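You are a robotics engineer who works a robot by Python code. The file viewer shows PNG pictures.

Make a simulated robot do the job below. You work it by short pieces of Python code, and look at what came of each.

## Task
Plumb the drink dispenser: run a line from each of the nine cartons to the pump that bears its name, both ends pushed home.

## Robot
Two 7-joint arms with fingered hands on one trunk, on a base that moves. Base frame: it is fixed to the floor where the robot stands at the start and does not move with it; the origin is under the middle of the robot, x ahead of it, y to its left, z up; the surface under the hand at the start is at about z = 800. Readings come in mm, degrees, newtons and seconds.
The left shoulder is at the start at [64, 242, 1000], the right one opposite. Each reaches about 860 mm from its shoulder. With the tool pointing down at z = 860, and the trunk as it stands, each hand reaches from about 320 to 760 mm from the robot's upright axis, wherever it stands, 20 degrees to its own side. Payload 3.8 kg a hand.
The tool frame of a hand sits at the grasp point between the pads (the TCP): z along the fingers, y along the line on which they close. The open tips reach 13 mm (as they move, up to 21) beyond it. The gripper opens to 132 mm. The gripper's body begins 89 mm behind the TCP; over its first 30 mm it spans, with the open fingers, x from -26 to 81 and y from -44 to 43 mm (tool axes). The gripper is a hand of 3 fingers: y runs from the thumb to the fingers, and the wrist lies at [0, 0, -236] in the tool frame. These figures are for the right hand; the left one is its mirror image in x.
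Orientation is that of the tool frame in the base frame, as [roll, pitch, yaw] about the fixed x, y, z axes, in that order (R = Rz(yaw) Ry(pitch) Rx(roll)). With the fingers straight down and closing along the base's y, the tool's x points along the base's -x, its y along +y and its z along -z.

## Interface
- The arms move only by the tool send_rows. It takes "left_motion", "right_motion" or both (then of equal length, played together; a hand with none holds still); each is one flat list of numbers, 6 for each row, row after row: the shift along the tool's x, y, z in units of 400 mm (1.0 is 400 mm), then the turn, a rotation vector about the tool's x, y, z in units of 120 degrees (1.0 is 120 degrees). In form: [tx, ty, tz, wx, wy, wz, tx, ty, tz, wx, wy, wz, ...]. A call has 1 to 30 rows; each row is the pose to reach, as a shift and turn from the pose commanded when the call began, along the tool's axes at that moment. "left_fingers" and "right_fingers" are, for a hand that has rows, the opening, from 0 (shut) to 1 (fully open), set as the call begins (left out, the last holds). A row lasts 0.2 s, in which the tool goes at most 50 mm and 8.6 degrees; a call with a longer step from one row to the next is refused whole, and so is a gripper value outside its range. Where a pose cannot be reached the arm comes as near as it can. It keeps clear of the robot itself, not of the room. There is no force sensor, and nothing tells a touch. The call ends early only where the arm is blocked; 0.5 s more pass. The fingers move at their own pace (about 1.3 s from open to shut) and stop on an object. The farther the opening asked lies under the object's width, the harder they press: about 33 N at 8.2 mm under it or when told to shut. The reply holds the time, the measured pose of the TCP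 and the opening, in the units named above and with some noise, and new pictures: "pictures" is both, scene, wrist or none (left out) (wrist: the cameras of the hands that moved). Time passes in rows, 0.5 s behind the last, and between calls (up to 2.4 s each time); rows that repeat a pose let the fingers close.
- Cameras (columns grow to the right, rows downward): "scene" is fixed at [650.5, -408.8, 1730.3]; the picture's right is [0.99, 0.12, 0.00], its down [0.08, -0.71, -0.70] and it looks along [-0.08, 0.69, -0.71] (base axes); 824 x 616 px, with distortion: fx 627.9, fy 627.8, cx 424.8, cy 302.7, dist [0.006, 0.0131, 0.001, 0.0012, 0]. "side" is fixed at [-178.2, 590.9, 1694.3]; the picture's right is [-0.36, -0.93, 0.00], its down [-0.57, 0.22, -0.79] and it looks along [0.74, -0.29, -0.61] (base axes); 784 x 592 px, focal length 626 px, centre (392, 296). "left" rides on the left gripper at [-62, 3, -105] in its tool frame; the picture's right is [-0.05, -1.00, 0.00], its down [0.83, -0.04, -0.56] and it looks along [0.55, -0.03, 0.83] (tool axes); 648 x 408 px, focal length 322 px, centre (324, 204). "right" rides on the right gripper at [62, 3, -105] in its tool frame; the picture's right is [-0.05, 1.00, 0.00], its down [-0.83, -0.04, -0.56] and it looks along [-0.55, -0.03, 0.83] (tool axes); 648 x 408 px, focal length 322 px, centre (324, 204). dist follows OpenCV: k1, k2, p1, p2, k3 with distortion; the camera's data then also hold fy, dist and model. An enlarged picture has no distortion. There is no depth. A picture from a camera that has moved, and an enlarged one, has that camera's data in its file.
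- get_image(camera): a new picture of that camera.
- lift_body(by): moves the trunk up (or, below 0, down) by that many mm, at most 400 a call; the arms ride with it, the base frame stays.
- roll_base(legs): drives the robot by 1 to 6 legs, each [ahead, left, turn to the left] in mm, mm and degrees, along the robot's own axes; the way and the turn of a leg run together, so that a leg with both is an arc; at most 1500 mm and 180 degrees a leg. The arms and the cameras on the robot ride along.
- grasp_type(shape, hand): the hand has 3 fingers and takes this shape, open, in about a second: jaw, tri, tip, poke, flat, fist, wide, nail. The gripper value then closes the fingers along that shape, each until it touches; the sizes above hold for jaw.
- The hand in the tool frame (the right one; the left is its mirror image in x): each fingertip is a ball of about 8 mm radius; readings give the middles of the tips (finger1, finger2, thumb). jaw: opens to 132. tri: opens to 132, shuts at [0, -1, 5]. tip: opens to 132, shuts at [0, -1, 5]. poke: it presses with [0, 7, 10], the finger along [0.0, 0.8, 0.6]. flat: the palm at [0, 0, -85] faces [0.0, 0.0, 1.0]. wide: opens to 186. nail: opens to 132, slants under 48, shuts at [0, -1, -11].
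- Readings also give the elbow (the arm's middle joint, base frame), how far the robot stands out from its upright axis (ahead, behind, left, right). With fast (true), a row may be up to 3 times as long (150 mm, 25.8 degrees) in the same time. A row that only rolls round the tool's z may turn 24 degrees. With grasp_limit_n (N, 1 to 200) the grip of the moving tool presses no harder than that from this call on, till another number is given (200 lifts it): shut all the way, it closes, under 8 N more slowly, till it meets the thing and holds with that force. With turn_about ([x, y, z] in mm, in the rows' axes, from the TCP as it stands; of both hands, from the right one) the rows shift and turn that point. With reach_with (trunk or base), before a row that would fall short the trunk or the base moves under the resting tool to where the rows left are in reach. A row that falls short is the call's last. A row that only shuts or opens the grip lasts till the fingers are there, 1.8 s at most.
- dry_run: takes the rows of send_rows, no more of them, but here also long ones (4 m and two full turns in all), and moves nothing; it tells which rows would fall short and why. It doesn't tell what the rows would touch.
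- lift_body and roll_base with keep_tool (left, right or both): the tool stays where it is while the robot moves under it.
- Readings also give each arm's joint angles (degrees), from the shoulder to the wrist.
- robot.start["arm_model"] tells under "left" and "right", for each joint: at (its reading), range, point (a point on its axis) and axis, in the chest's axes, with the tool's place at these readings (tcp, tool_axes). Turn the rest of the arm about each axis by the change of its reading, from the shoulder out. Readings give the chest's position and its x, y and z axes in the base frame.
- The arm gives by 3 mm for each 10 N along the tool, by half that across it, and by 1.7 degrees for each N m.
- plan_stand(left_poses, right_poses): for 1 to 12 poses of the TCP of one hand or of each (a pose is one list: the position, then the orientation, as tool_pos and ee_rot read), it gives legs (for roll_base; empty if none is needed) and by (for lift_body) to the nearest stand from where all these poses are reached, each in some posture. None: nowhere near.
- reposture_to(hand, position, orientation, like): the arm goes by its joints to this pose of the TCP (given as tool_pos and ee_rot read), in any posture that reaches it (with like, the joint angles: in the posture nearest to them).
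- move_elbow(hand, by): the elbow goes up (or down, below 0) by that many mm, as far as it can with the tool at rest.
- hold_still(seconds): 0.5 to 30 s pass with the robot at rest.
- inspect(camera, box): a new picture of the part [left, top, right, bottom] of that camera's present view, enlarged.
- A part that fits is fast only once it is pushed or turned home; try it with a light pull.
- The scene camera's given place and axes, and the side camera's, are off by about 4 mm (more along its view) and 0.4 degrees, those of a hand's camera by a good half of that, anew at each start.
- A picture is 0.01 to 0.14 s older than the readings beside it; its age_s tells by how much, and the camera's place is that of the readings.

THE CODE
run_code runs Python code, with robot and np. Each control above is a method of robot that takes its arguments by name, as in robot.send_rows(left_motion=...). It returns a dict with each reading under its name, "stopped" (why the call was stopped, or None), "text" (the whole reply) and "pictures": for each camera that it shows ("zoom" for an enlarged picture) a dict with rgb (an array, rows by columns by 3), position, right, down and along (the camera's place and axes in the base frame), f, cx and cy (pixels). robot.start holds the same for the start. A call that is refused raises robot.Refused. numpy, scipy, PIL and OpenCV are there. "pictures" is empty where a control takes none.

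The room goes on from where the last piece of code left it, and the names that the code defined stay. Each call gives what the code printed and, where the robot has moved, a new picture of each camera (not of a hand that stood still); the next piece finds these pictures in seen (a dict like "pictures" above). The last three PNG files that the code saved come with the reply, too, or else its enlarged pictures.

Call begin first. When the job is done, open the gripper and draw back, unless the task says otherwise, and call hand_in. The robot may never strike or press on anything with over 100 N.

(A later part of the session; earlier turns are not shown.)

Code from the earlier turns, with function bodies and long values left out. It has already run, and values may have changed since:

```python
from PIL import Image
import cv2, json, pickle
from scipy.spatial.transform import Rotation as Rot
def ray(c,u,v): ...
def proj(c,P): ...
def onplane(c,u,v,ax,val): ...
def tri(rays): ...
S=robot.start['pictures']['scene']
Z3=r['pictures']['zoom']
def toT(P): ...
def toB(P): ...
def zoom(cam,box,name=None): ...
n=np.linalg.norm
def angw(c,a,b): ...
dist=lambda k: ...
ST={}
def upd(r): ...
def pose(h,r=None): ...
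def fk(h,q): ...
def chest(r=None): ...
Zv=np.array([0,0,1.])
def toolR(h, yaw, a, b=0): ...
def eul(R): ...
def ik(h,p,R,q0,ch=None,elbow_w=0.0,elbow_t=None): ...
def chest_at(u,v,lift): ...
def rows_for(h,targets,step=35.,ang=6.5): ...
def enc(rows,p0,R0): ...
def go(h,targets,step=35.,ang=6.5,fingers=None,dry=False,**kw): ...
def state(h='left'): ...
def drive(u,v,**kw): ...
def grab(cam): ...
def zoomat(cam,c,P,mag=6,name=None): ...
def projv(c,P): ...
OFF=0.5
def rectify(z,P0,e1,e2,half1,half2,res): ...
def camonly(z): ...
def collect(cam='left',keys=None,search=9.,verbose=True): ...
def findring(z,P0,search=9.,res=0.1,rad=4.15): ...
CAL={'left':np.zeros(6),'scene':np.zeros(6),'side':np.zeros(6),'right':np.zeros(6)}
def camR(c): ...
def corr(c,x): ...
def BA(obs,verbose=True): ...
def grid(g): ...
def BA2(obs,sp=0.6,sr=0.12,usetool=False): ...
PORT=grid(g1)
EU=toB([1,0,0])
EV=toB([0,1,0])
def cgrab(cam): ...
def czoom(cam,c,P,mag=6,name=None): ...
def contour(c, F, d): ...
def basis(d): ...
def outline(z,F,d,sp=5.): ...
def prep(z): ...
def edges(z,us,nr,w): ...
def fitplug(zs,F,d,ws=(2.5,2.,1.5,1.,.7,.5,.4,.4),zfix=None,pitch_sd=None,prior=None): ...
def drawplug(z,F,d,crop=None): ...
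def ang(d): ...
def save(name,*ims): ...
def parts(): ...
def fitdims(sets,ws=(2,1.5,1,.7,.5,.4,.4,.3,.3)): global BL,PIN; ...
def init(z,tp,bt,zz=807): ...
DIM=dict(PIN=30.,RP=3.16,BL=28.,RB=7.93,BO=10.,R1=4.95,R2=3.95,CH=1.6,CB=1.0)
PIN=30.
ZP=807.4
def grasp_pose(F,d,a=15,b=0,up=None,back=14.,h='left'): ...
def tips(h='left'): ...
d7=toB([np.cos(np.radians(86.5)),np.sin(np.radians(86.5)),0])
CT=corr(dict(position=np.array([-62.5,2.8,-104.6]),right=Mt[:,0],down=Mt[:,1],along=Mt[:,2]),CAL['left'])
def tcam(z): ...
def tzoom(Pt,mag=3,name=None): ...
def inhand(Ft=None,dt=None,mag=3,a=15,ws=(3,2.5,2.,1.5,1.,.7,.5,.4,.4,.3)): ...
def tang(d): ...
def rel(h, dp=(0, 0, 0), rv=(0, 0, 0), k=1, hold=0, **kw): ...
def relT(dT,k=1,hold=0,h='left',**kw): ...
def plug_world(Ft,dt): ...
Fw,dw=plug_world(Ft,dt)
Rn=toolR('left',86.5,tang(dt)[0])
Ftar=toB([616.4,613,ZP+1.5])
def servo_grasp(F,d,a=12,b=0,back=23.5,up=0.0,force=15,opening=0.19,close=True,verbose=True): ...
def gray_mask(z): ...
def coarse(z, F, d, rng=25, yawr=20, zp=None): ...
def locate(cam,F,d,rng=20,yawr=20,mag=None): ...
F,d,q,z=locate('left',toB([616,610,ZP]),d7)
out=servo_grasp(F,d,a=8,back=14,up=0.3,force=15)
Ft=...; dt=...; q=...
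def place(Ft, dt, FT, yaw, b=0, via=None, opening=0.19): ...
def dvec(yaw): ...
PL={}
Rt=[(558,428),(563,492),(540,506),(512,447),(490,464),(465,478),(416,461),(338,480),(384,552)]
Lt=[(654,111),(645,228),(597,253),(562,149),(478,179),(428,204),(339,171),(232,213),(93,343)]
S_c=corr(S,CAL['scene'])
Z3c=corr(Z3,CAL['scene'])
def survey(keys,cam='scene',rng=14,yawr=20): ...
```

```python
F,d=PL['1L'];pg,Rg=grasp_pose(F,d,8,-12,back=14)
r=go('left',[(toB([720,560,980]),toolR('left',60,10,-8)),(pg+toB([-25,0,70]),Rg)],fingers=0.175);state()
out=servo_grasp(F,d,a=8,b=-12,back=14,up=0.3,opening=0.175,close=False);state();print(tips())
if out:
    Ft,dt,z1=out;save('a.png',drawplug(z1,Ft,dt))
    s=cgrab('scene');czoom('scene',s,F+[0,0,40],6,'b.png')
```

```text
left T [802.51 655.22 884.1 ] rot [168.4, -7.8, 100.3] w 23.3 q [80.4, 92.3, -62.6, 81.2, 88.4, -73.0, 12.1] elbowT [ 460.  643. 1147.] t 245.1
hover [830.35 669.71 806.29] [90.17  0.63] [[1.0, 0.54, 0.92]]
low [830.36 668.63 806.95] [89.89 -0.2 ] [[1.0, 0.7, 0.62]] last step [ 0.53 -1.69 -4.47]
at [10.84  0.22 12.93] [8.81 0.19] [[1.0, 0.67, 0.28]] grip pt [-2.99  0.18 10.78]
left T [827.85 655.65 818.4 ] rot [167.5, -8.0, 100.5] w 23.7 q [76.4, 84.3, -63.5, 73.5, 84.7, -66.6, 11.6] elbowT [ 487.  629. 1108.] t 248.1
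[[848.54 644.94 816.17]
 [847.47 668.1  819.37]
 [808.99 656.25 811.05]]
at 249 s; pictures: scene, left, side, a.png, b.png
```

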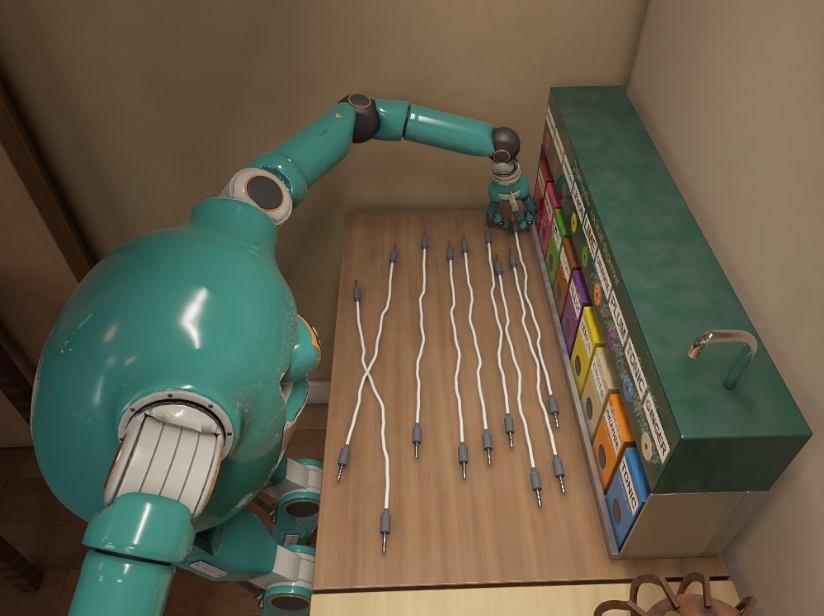

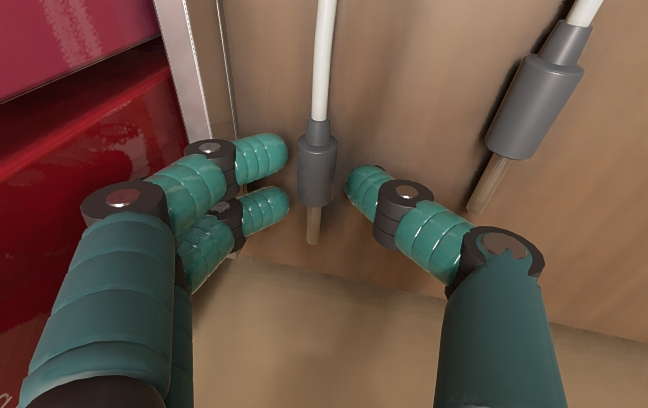

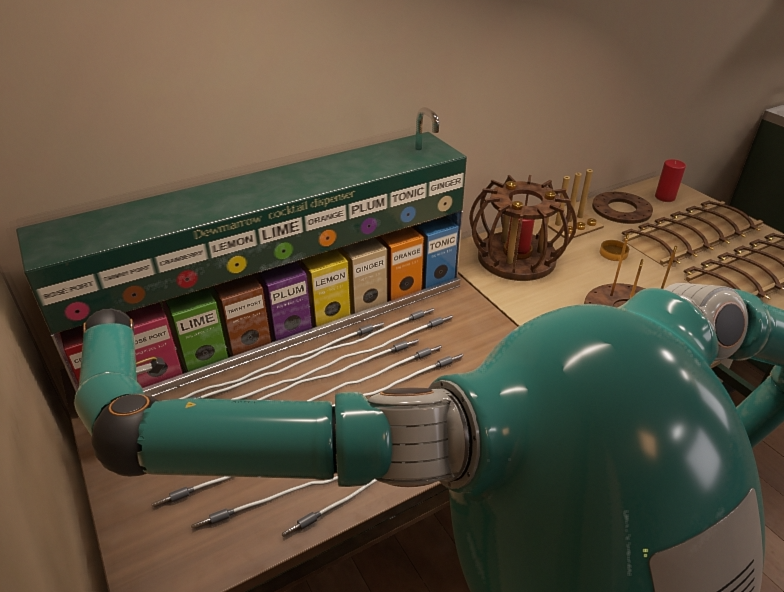

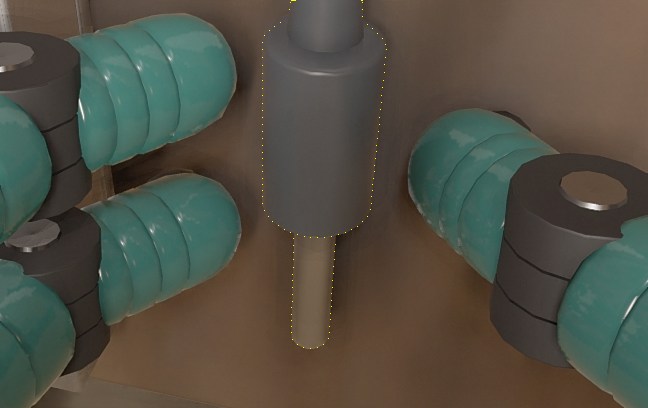

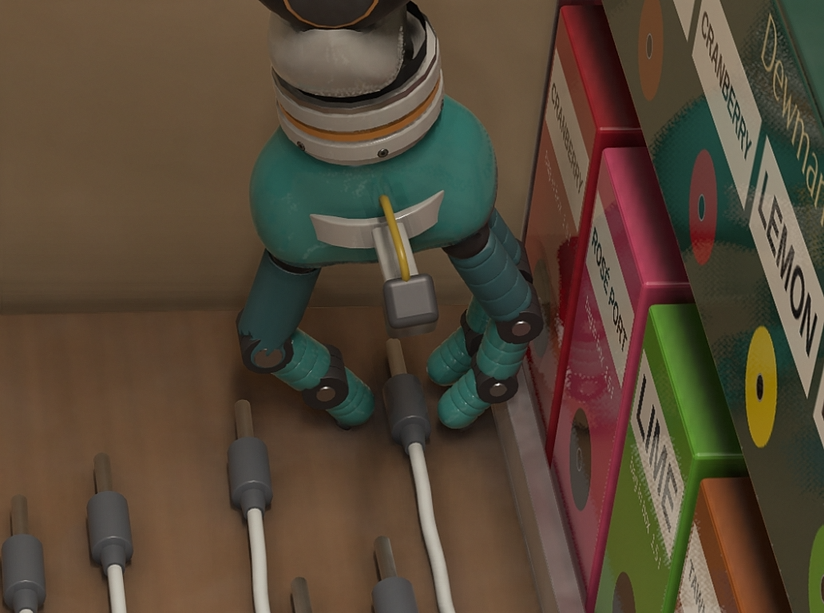

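```python
rel('left',(-2,0,0.3),k=1,hold=2);Ft,dt,q,z=inhand(Ft+[2,0,0],dt);print(Ft,tang(dt),q,Ft-14*dt)
rel('left',hold=5,left_fingers=0.0,grasp_limit_n=10)
Ft,dt,q,z=inhand(Ft,dt);print('closed',Ft,tang(dt),q,Ft-14*dt,ST['left_width'])
relT([-4,0,3],k=2);Ft,dt,q,z=inhand(Ft,dt);print('lift',Ft,tang(dt),q,Ft-14*dt,ST['left_width'])
relT([-15,0,0],k=3);Ft,dt,q,z=inhand(Ft,dt);print('moved',Ft,tang(dt),q,Ft-14*dt,ST['left_width'])
save('a.png',drawplug(z,Ft,dt));Fw,dw=plug_world(Ft,dt);print(toT(Fw),ang(dw))
```

```text
[11.55 -0.8  14.1 ] [8.72 0.14] [[1.0, 0.67, 0.57]] [-2.28 -0.83 11.98]
closed [15.39 -0.99 12.93] [8.28 1.16] [[1.0, 0.4, 0.91]] [ 1.54 -1.28 10.92] 13.3
lift [14.57 -0.52 12.48] [8.55 1.25] [[1.0, 0.39, 0.65]] [ 0.73 -0.82 10.4 ] 12.1
moved [14.31 -0.41 12.25] [8.62 1.26] [[1.0, 0.39, 0.87]] [ 0.47 -0.72 10.15] 12.0
[815.15 668.14 807.11] [88.72 -0.34]
at 256 s; pictures: scene, left, side, a.png
```

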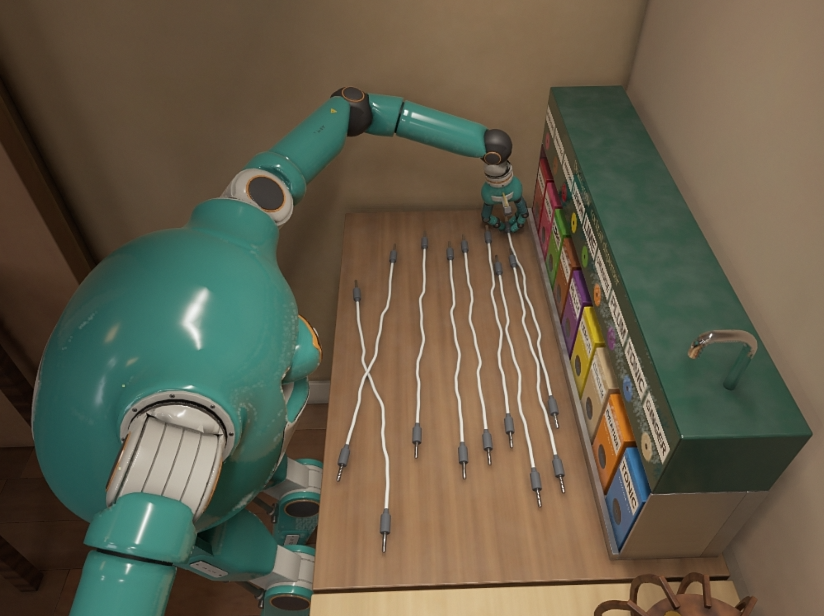

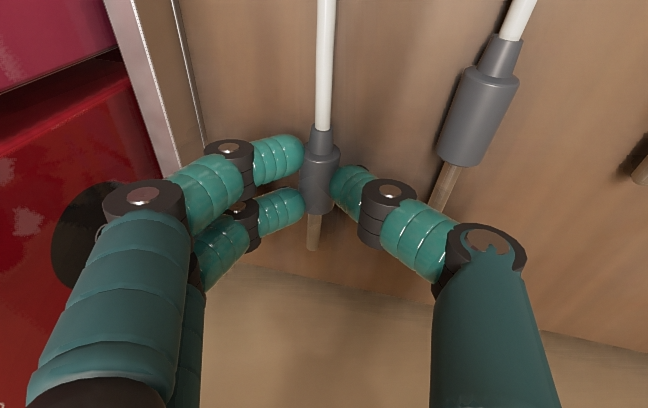

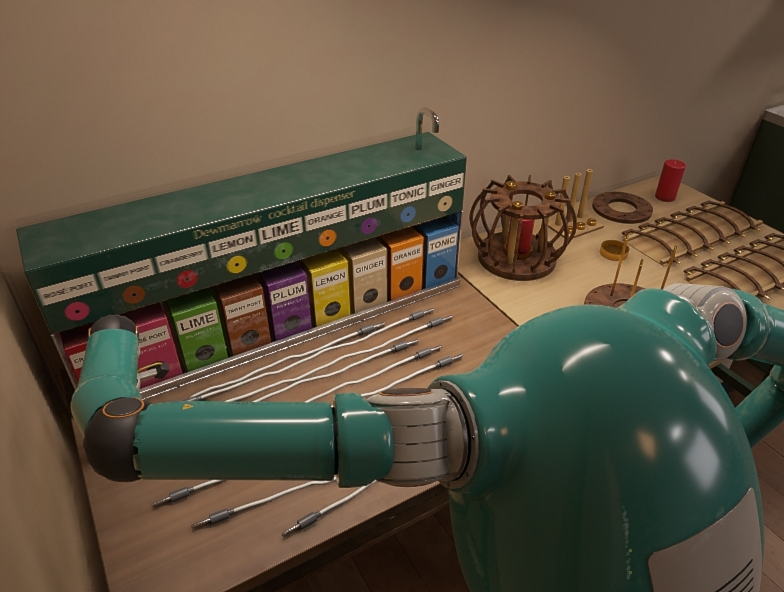

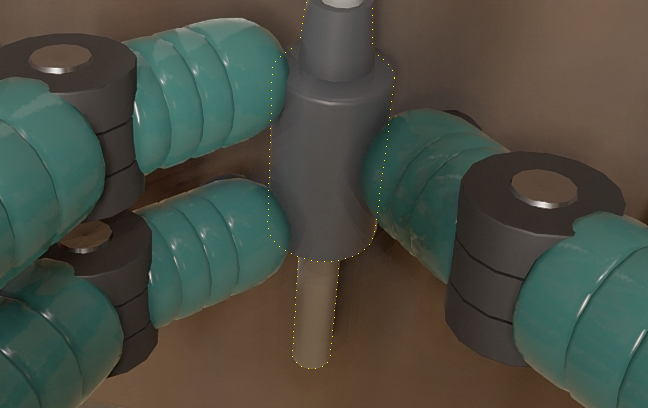

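```python
rel('left',hold=3,left_fingers=0.175);relT([0,0,15],k=2)
def pick(F,d,a=8,b=0,opening=0.175,force=15,lift=25):
    out=servo_grasp(F,d,a=a,b=b,back=14.3,up=0.9,force=force,opening=opening)
    if out is None: return None
    Ft,dt,z1=out;i1=drawplug(z1,Ft,dt)
    relT([0,0,8],k=2,hold=3)
    Ft,dt,q,z2=inhand(Ft,dt);G=Ft-14*dt;print('lifted',Ft,tang(dt),q,'G',G,ST['left_width'])
    save('a.png',i1,drawplug(z2,Ft,dt))
    if G[2]>10.5 or abs(G[0]+0.5)>2.2 or q[0][0]<0.6: print('grip not good');return None
    relT([0,0,lift],k=3)
    return Ft,dt
Fw[2]=ZP
out=pick(Fw,dw);state()
if out: Ft,dt=out
```

```text
hover [815.18 667.05 807.5 ] [91.91  0.17] [[0.91, 0.8, 0.36]]
low [814.34 665.4  807.92] [91.89 -0.19] [[1.0, 0.86, 0.7]] last step [-0.11 -0.03 -2.71]
at [13.28 -0.41  9.92] [8.34 0.01] [[1.0, 0.83, 0.71]] grip pt [-0.87 -0.41  7.85]
closed [13.4  -0.29 10.26] [ 8.51 -2.86] [[1.0, 0.44, 0.83]] grip pt [-0.73  0.43  8.15] 12.1 [[-11.8, 15.4, 5.1], [12.1, 13.3, 4.1], [0.1, -12.1, 3.4]]
lifted [13.01 -0.35 10.17] [ 9.33 -2.9 ] [[1.0, 0.46, 0.82]] G [-0.79  0.36  7.9 ] 11.7
left T [814.1  652.26 847.9 ] rot [-179.8, -8.1, 100.4] w 11.7 q [85.5, 79.2, -65.9, 63.1, 86.8, -84.6, 6.4] elbowT [ 516.  609. 1111.] t 269.2
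at 269 s; pictures: scene, left, side, a.png
```

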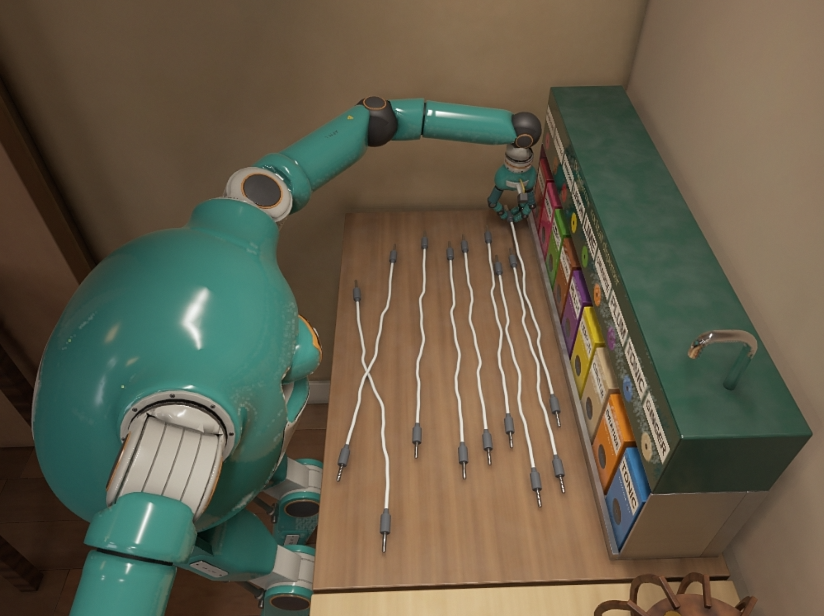

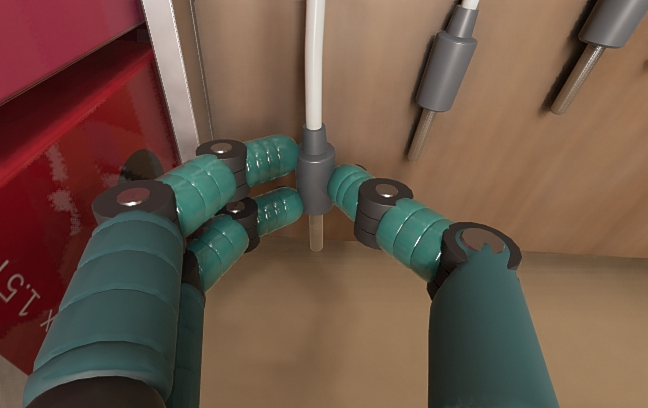

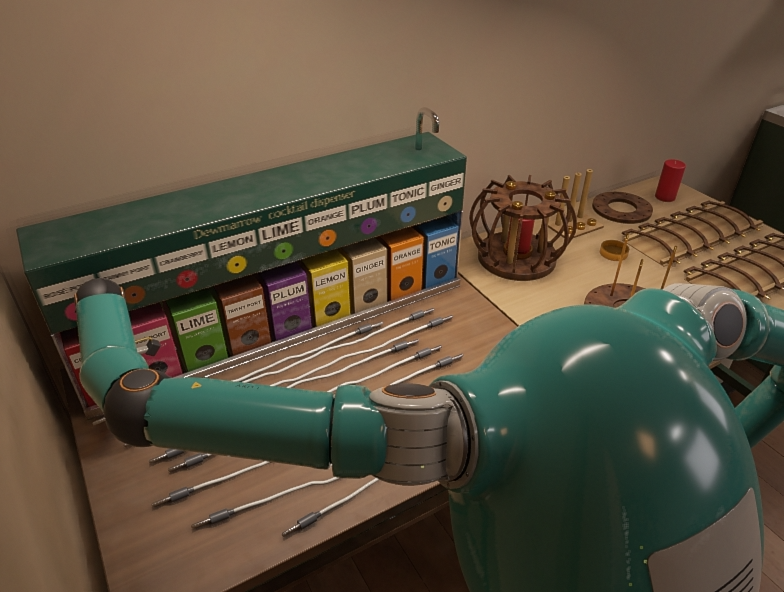

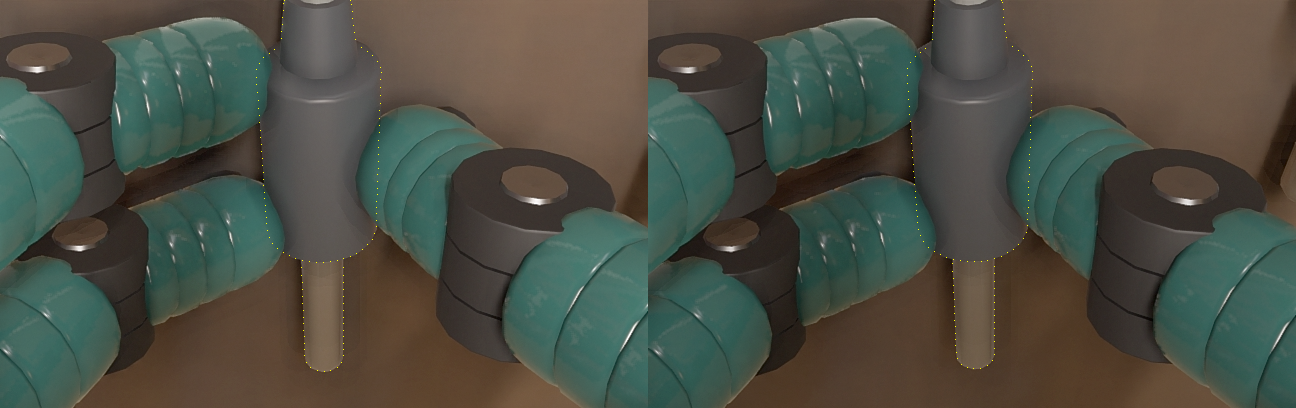

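```python
def Rfor(dt,yaw=0.,pitch=0.):
    # tool orientation that puts the plug axis dt along the table direction (yaw,pitch), tool y level
    a=dt/n(dt);b=np.array([0,1.,0]);b=b-a*(a@b);b/=n(b);T=np.stack([a,b,np.cross(a,b)],1)
    f=dvec(yaw)*np.cos(np.radians(pitch))+Zv*np.sin(np.radians(pitch));s=-dvec(yaw+90);W=np.stack([f,s,np.cross(f,s)],1)
    return W@T.T
def pose_for(k,Ft,dt,D,off=(0,0,0)):
    R=Rfor(dt);tip=PORT[k]-EU*D+toB(off);return tip-R@(Ft+PIN*dt),R
def anchored(z,k,search=5.):
    P,mx,fr,vis=findring(z,PORT[k],search=search);zz=dict(z)
    o=z['position'];r=(P-o)/n(P-o);e=PORT[k]-P;e=e-r*(e@r);zz['position']=o+e
    return zz,(round(mx,2),round(fr,2)),e
def measure(k,Ft,dt,scene=True,name='a.png'):
    Ft,dt,q,zt=inhand(Ft,dt,ws=(2,1.5,1.,.7,.5,.4,.4,.3))
    c=cgrab('left');Mw=camR(c);Mc=camR(CT);Rw=Mw@Mc.T;pw=c['position']-Rw@CT['position']
    p,R=pose('left');pw2=(pw+p)/2;Rw2=Rot.from_matrix([Rw,R]).mean().as_matrix()
    def world(z):
        w=dict(z);w['position']=pw2+Rw2@CT['position'];w['right'],w['down'],w['along']=(Rw2@Mc).T;return w
    mid=Rw2.T@((PORT[k]+pw2+Rw2@(Ft+PIN*dt))/2-pw2)
    z=world(tzoom(mid,5));za,rq,e=anchored(z,k)
    F=pw2+e+Rw2@Ft;d=Rw2@dt;tip=F+PIN*d
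    out=dict(Ft=Ft,dt=dt,q=q,ring=rq,e=toT(e),w=toT(tip-PORT[k]),ang=ang(d),R=Rw2)
    def mark(im,z,c=None):
        a=np.linspace(0,2*np.pi,24,endpoint=False)[:,None];uv=projv(z,PORT[k]+4.15*(EV*np.cos(a)+Zv*np.sin(a)))
        if c is not None:
            c0=projv(z,c[0]-5*c[1]);uv=(uv-c0)*c[4]+[c[2]/2,c[3]/2]
        for u,v in uv-OFF: cv2.circle(im,(int(round(u)),int(round(v))),1,(0,255,255),-1)
        return im
    ims=[drawplug(zt,Ft,dt)[:,150:500],mark(drawplug(za,F,d),za)[:,120:520]]
    out['tip']=out['w']
    if scene:
        s=cgrab('scene');zs=czoom('scene',s,PORT[k]-EU*15,6);zs,rs,es=anchored(zs,k,search=4.)
        r=tip-za['position'];r/=n(r);F2=F.copy()
        # the pin as the scene camera sees it: shift in its picture only
        a1,a2=zs['right'],zs['down'];x=np.zeros(2);mmpx=((F-zs['position'])@zs['along'])/zs['f']
        for wmm in(2.,1.5,1.,.8,.6,.6):
            Ls,us,nr,tag=outline(zs,F+x[0]*a1+x[1]*a2,d,sp=1.5);m=(tag==0)|((tag==1)&(Ls[:,0]>-3));off,wt=edges(zs,us[m],nr[m],max(2.,wmm/mmpx))
            for it in range(3):
                rr=off*mmpx-(nr[m]@dx if it else 0);w=np.sqrt(wt/(1+(rr/max(0.3*wmm,0.2))**2));dx=np.linalg.lstsq(np.vstack([nr[m]*w[:,None],np.eye(2)*0.3]),np.r_[off*mmpx*w,0,0],rcond=None)[0]
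            x+=dx
        Fs=F+x[0]*a1+x[1]*a2;ts=Fs+PIN*d;rs_=(ts-zs['position'])/n(ts-zs['position'])
        T,er=tri([(za['position'],r),(zs['position'],rs_)]);lam=(T-tip)@r
        out.update(sring=rs,lam=lam,gap=2*er[0],s=toT(tip+lam*r-PORT[k]),sx=x,sq=float((wt*(np.abs(off*mmpx)<0.35)).mean()))
        ims.append(mark(drawplug(zs,Fs+25*d,d,(1,1,1)) if False else drawzoom(zs,Fs,d,ts),zs,(ts+5*d,d,520,408,3)))
    save(name,*ims)
    print(k,'wrist',out['w'],'ang',out['ang'],'ring',rq,'q',q[0],'e',out['e'],('| scene %s lam %.2f gap %.2f ring %s sq %.2f'%(out['s'],out['lam'],out['gap'],out['sring'],out['sq']) if scene else ''))
    return out
def drawzoom(z,F,d,C,w=520,h=408,s=3):
    im=np.clip(255*(z['rgb']/255.)**0.75,0,255).astype(np.uint8);c=projv(z,C);M=np.float32([[s,0,w/2-s*(c[0]-OFF)-OFF],[0,s,h/2-s*(c[1]-OFF)-OFF]]);im=cv2.warpAffine(im,M,(w,h),flags=cv2.INTER_CUBIC)
    Ls,us,nr,tag=outline(z,F,d,sp=4)
    for u,v in (us-c)*s+[w/2,h/2]-OFF: cv2.circle(im,(int(round(u)),int(round(v))),1,(255,255,0),-1)
    return im
pp,Rp=pose_for('c0',Ft,dt,22)
r=go('left',[(toB([803,655,865]),toolR('left',45,9)),(pp,Rp)],step=20,ang=6);state()
m=measure('c0',Ft,dt);Ft,dt=m['Ft'],m['dt'];print(Ft,tang(dt))
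```

```text
left T [811.92 659.97 860.2 ] rot [179.9, -9.3, 5.9] w 11.7 q [78.9, 87.5, -61.7, 68.3, 97.8, -73.6, -92.8] elbowT [ 481.  633. 1126.] t 274.7
c0 wrist [-20.35   1.18  -1.47] ang [0.69 1.11] ring (0.5, 1.0) q [0.85, 0.47, 0.83] e [0.03 0.58 0.01] | scene [-21.02   1.19  -0.92] lam -0.87 gap 0.05 ring (0.05, 0.48) sq 0.40
[13.53 -0.71 10.81] [ 8.2 -3.4]
at 275 s; pictures: scene, left, side, a.png
```

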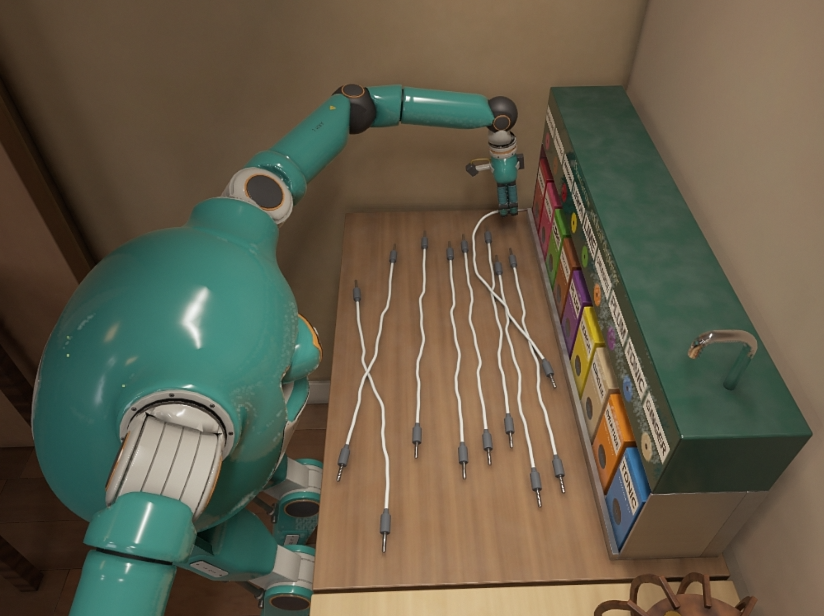

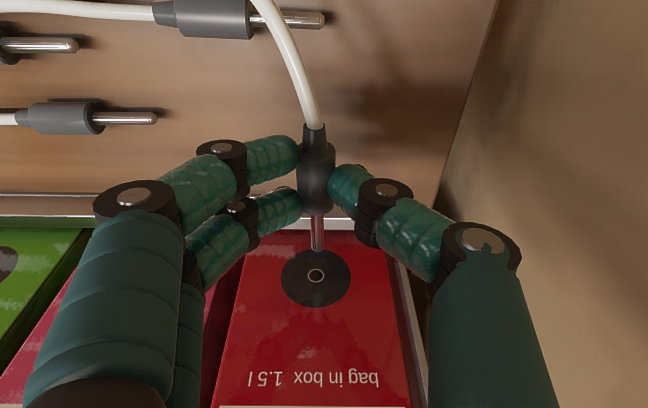

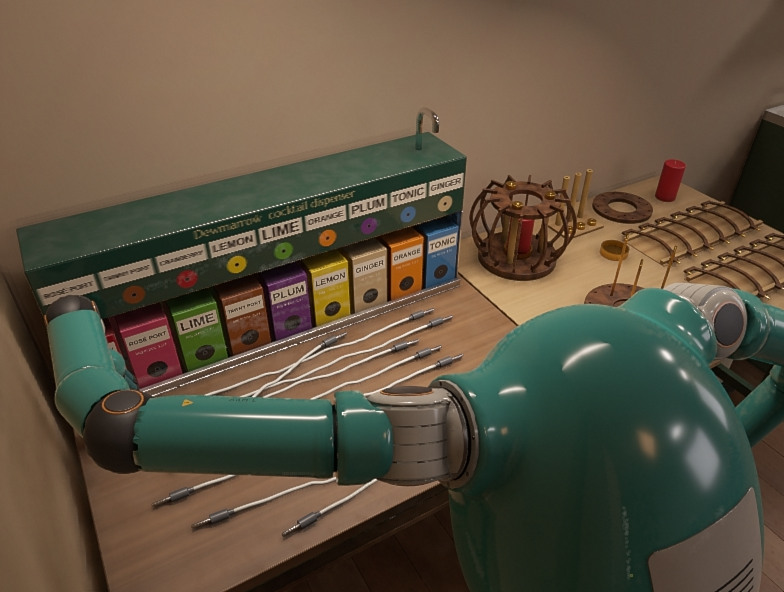

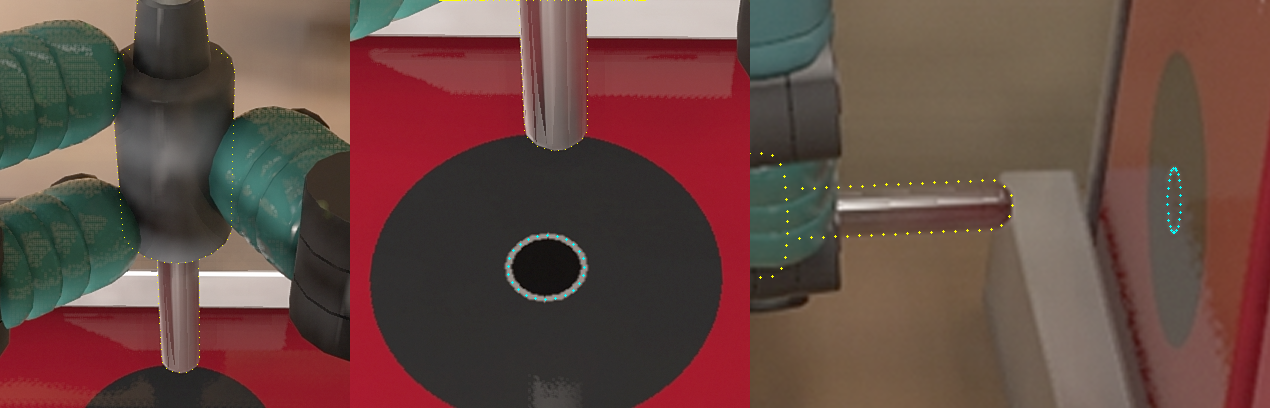

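```python
_anch=anchored
def anchored(z,k,search=5.):
    if z.get('cam')=='scene': return z,(1,1),np.zeros(3)
    zz,rq,e=_anch(z,k,search)
    if rq[1]<0.45: print('ring weak',rq);return z,rq,np.zeros(3)
    return zz,rq,e
def correct(m,D,use='s',rot=True,k=3,off=(0,0,0),hold=2):
    R=m['R'];tipT=m['Ft']+PIN*m['dt'];dw=R@m['dt']
    rv=R.T@np.cross(dw,EU) if rot else np.zeros(3);dR=Rot.from_rotvec(rv).as_matrix()
    move=R.T@toB(np.array([-D,0,0])+off-m[use]);dp=move+tipT-dR@tipT
    return rel('left',dp,np.degrees(rv),k=k,hold=hold)
correct(m,9);m=measure('c0',Ft,dt);Ft,dt=m['Ft'],m['dt']
upd(robot.hold_still(seconds=1));m=measure('c0',Ft,dt);Ft,dt=m['Ft'],m['dt']
correct(m,7,rot=False,k=1);m=measure('c0',Ft,dt);Ft,dt=m['Ft'],m['dt']
```

```text
c0 wrist [-7.71 -0.29 -0.21] ang [-0.09  0.22] ring (0.48, 1.0) q [1.0, 0.47, 0.83] e [-0.64  0.17 -0.82] | scene [-8.33 -0.27  0.31] lam -0.81 gap 0.25 ring (1, 1) sq 0.57
c0 wrist [-7.95 -0.24 -0.15] ang [-0.09  0.19] ring (0.49, 1.0) q [0.93, 0.47, 0.83] e [-0.66  0.04 -0.83] | scene [-8.19 -0.23  0.05] lam -0.32 gap 0.55 ring (1, 1) sq 0.55
c0 wrist [-6.56  0.62 -0.33] ang [-0.11  0.19] ring (0.45, 0.96) q [0.9, 0.47, 0.83] e [-0.27  0.21 -0.35] | scene [-6.55  0.62 -0.34] lam 0.01 gap 1.30 ring (1, 1) sq 0.42
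at 283 s; pictures: scene, left, side, a.png
```

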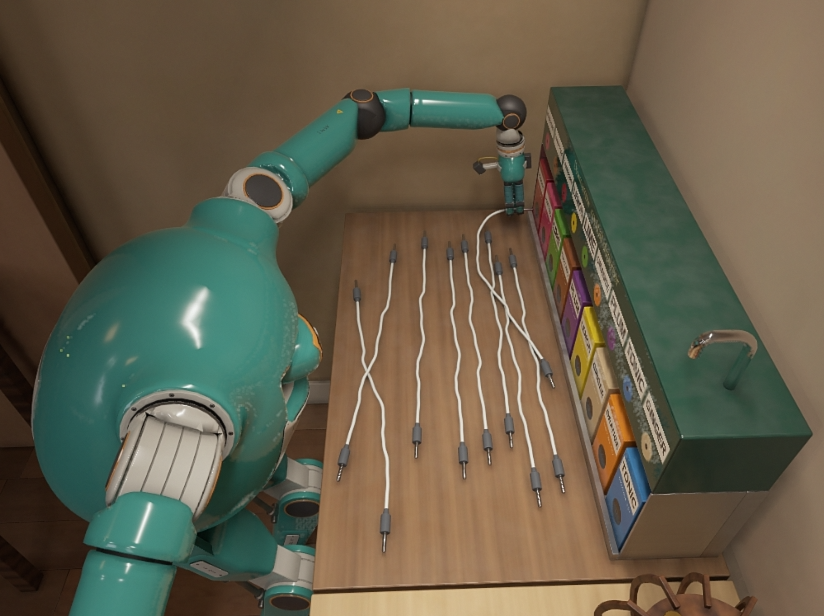

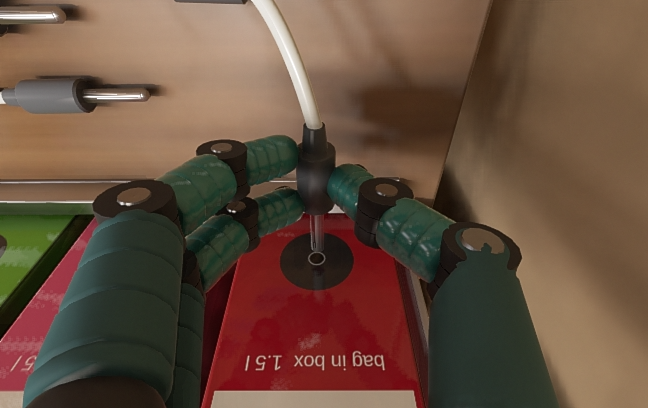

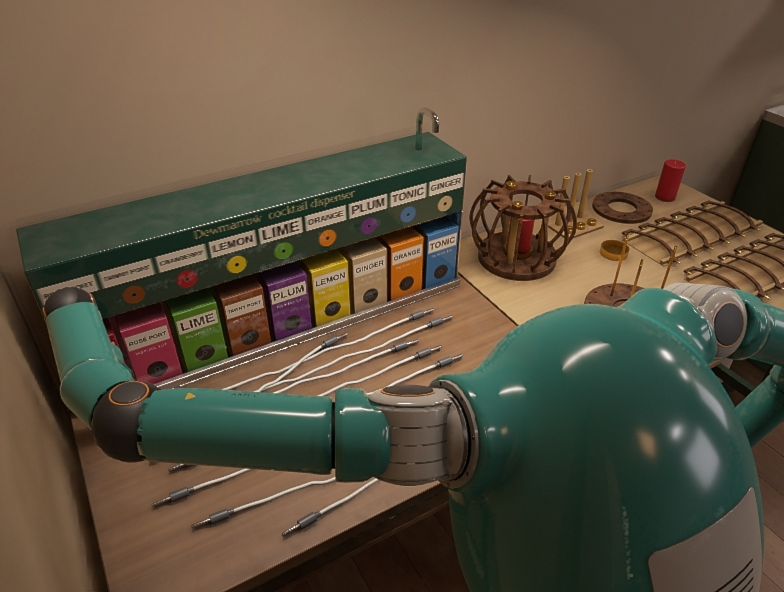

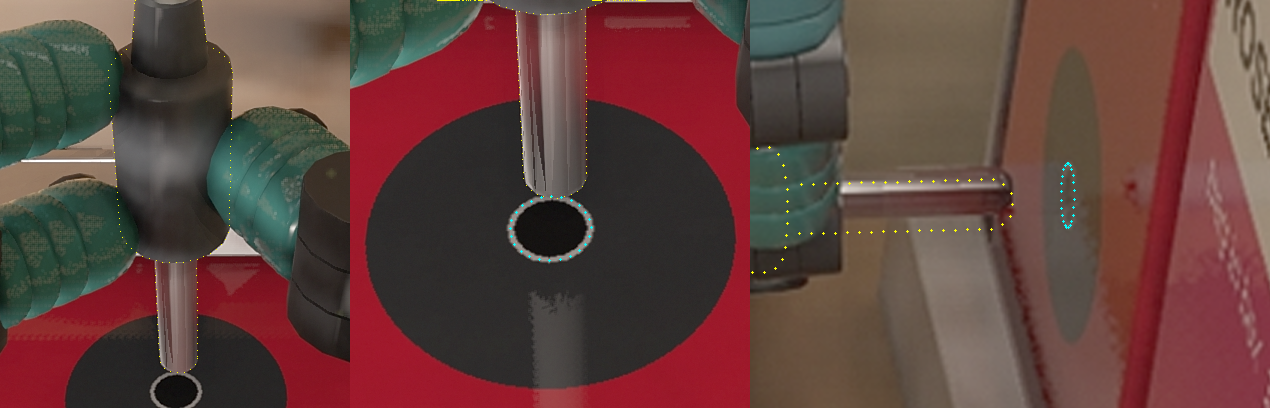

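```python
def quick(k,Ft,dt,name=None):
    Ft,dt,q,zt=inhand(Ft,dt,ws=(2,1.5,1.,.7,.5,.4,.4,.3));p,R=pose('left')
    print(k,'inhand',Ft,tang(dt),q[0],'tip',toT(p+R@(Ft+PIN*dt)-PORT[k]),'w',ST['left_width'])
    if name:
        s=cgrab('scene');zs=czoom('scene',s,PORT[k]-EU*15,6)
        save(name,drawplug(zt,Ft,dt),drawzoom(zs,PORT[k],EU,PORT[k]-EU*15,w=640,s=2.5))
    return Ft,dt
correct(m,2,rot=False,k=2,use='w');quick('c0',Ft,dt)
relT([6,0,0],k=4,hold=1);quick('c0',Ft,dt,'a.png');
```

```text
c0 inhand [13.48 -0.73 10.73] [ 7.91 -3.43] [0.95, 0.46, 0.83] tip [-2.99 -1.84  0.34] w 11.7
c0 inhand [13.34 -0.78 10.95] [ 8.8  -3.58] [0.95, 0.47, 0.83] tip [ 3.23 -0.03  0.53] w 11.6
at 287 s; pictures: scene, left, side, a.png
```

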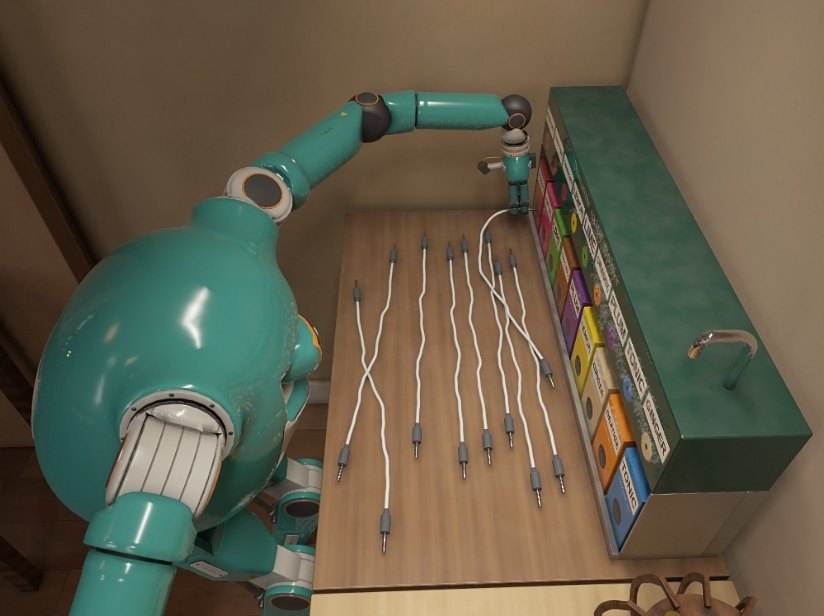

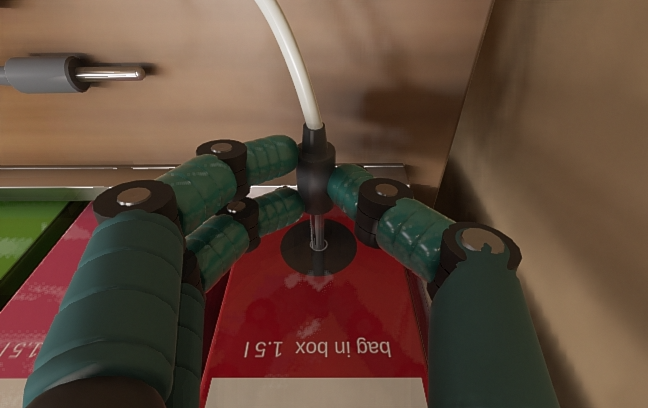

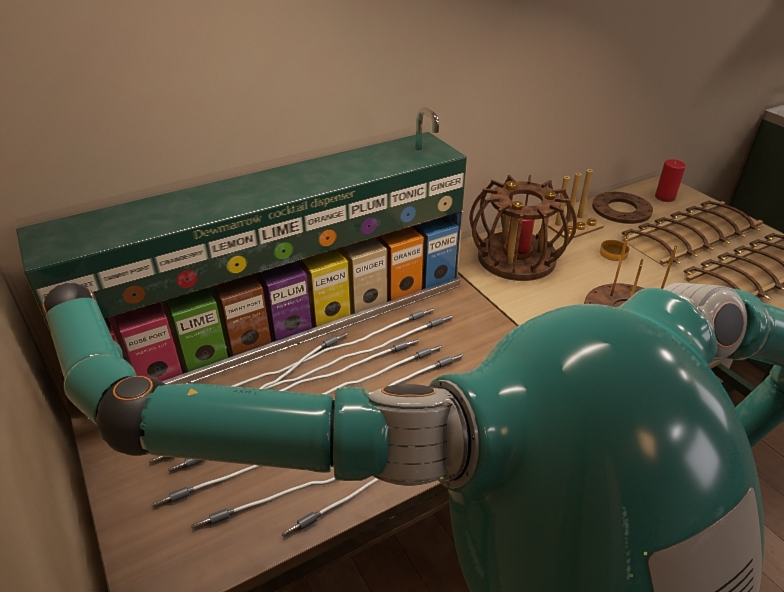

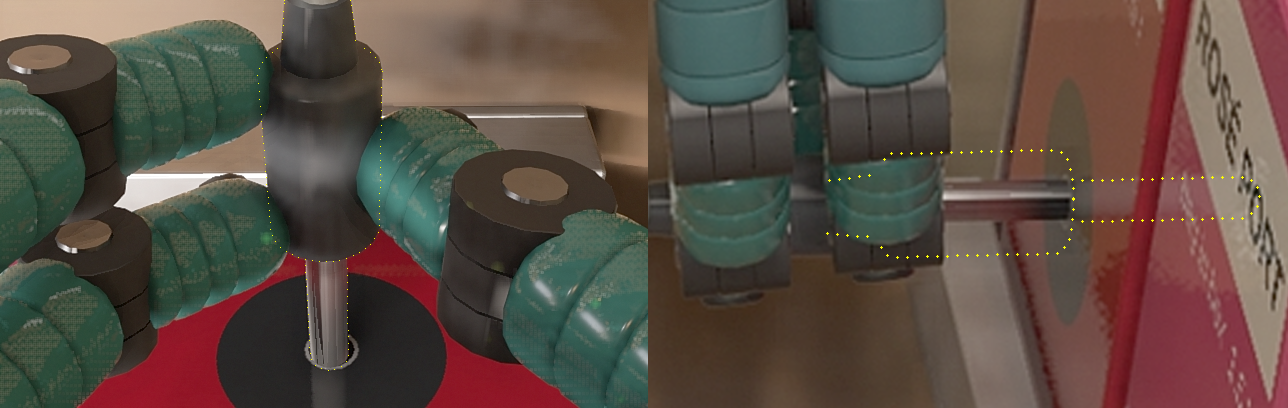

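```python
relT([7,0,0],k=4,hold=1);Ft1,dt1=quick('c0',Ft,dt)
relT([7,0,0],k=4,hold=1);Ft1,dt1=quick('c0',Ft,dt,'a.png');state()
s=cgrab('scene');czoom('scene',s,PORT['c0']+toB([-30,0,120]),4,'b.png');
```

```text
c0 inhand [13.12 -0.88 10.09] [ 4.82 -3.75] [0.59, 0.47, 0.68] tip [ 9.79 -1.37  2.83] w 11.6
c0 inhand [12.87 -0.89 10.94] [11.51 -3.65] [0.63, 0.43, 0.9] tip [15.96 -1.14 -0.72] w 11.6
left T [848.94 658.64 863.4 ] rot [-179.8, -8.2, 5.0] w 11.6 q [84.6, 78.4, -61.8, 54.1, 94.3, -78.6, -98.3] elbowT [ 522.  607. 1111.] t 292.0
at 294 s; pictures: scene, left, side, a.png, b.png
```

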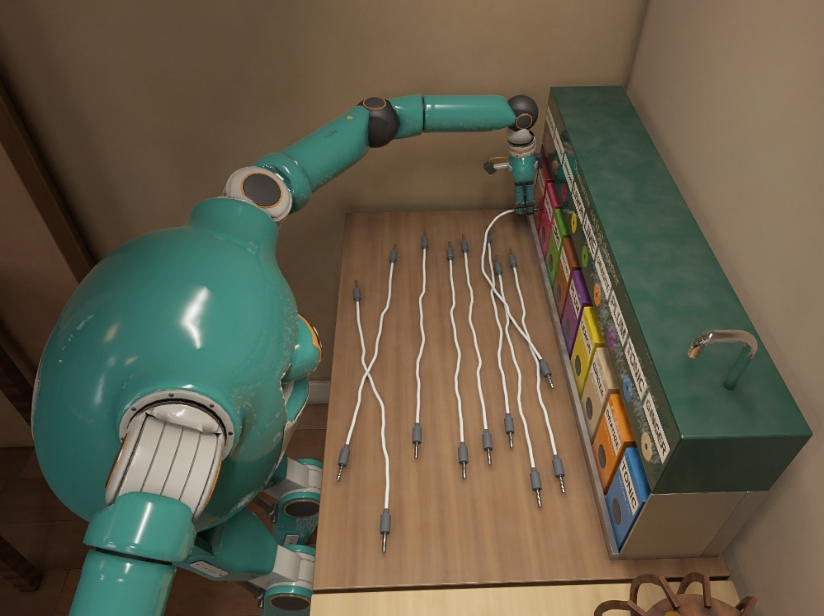

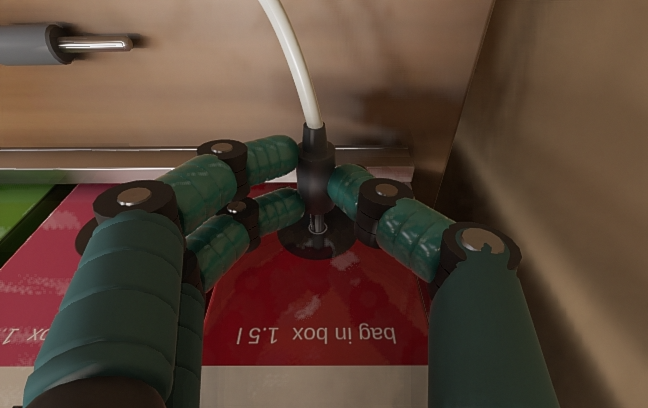

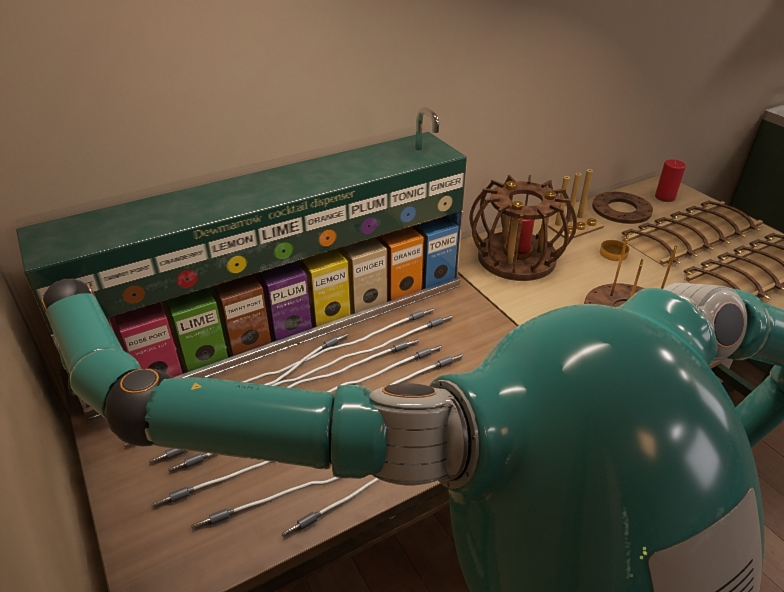

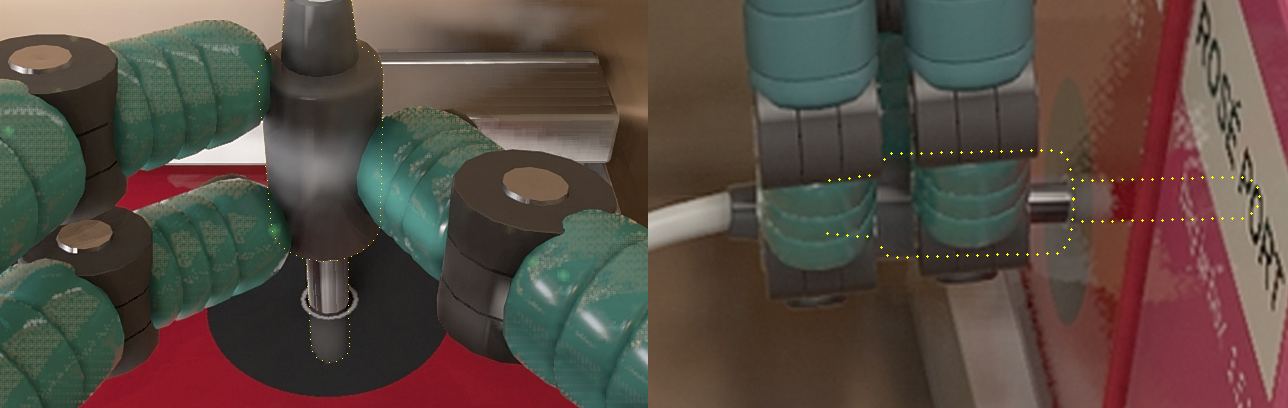

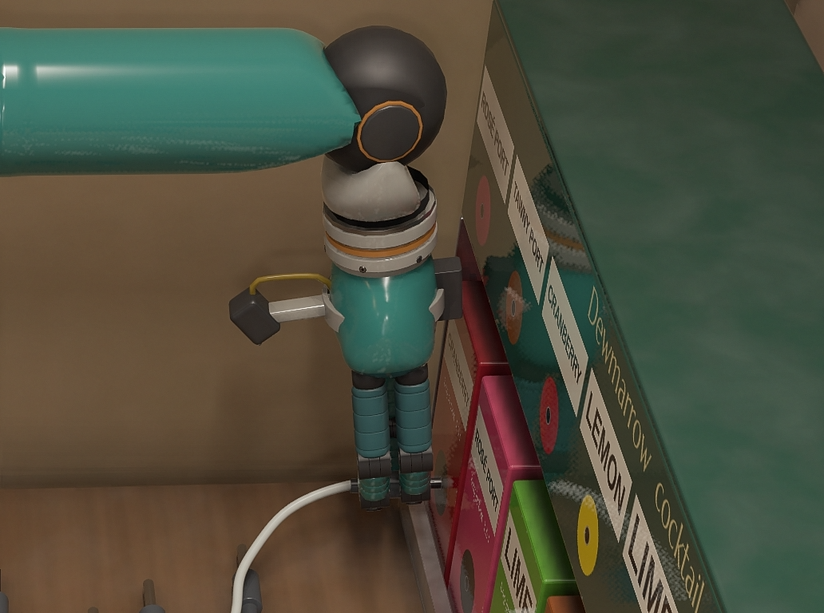

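```python
relT([4,0,0],k=3,hold=1);Ft1,dt1=quick('c0',Ft,dt)
rel('left',hold=4,left_fingers=0.2)
relT([-11,0,-2.5],k=3,hold=1)
def seated(k,gap0,zt=None,name='a.png'):
    # the plug in port k, seen by the hand camera: gap between its body and the face
    c=cgrab('left');Mw=camR(c);Mc=camR(CT);Rw=Mw@Mc.T;pw=c['position']-Rw@CT['position'];p,R=pose('left');pw=(pw+p)/2;Rw=Rot.from_matrix([Rw,R]).mean().as_matrix()
    Ft=Rw.T@(PORT[k]-EU*gap0-pw);dt=Rw.T@EU
    pin=DIM['PIN'];DIM['PIN']=max(gap0,0)+2.0
    try:
        z=tzoom(Ft-12*dt,3.2);Ft,dt,q=fitplug([z],Ft,dt,ws=(3,2.5,2,1.5,1,.7,.5,.4,.3));im=drawplug(z,Ft,dt)
    finally: DIM['PIN']=pin
    F=toT(pw+Rw@Ft-PORT[k]);print(k,'F rel port',F,'ang',ang(Rw@dt),q[0],'Ft',Ft,'w',ST['left_width'])
    s=cgrab('scene');zs=czoom('scene',s,PORT[k]-EU*15,6)
    save(name,im,drawzoom(zs,PORT[k],EU,PORT[k]-EU*20,w=640,s=2.5))
    return F,Ft,dt
F,Ft,dt=seated('c0',10)
```

```text
c0 inhand [12.95 -0.64  9.95] [ 3.38 -3.06] [0.37, 0.52, 0.62] tip [18.42 -0.58  2.82] w 11.6
c0 F rel port [-10.85  -0.59   0.72] ang [0.62 9.46] [0.82, 0.74, 0.85] Ft [22.28 -1.85  9.27] w 26.4
at 300 s; pictures: scene, left, side, a.png
```

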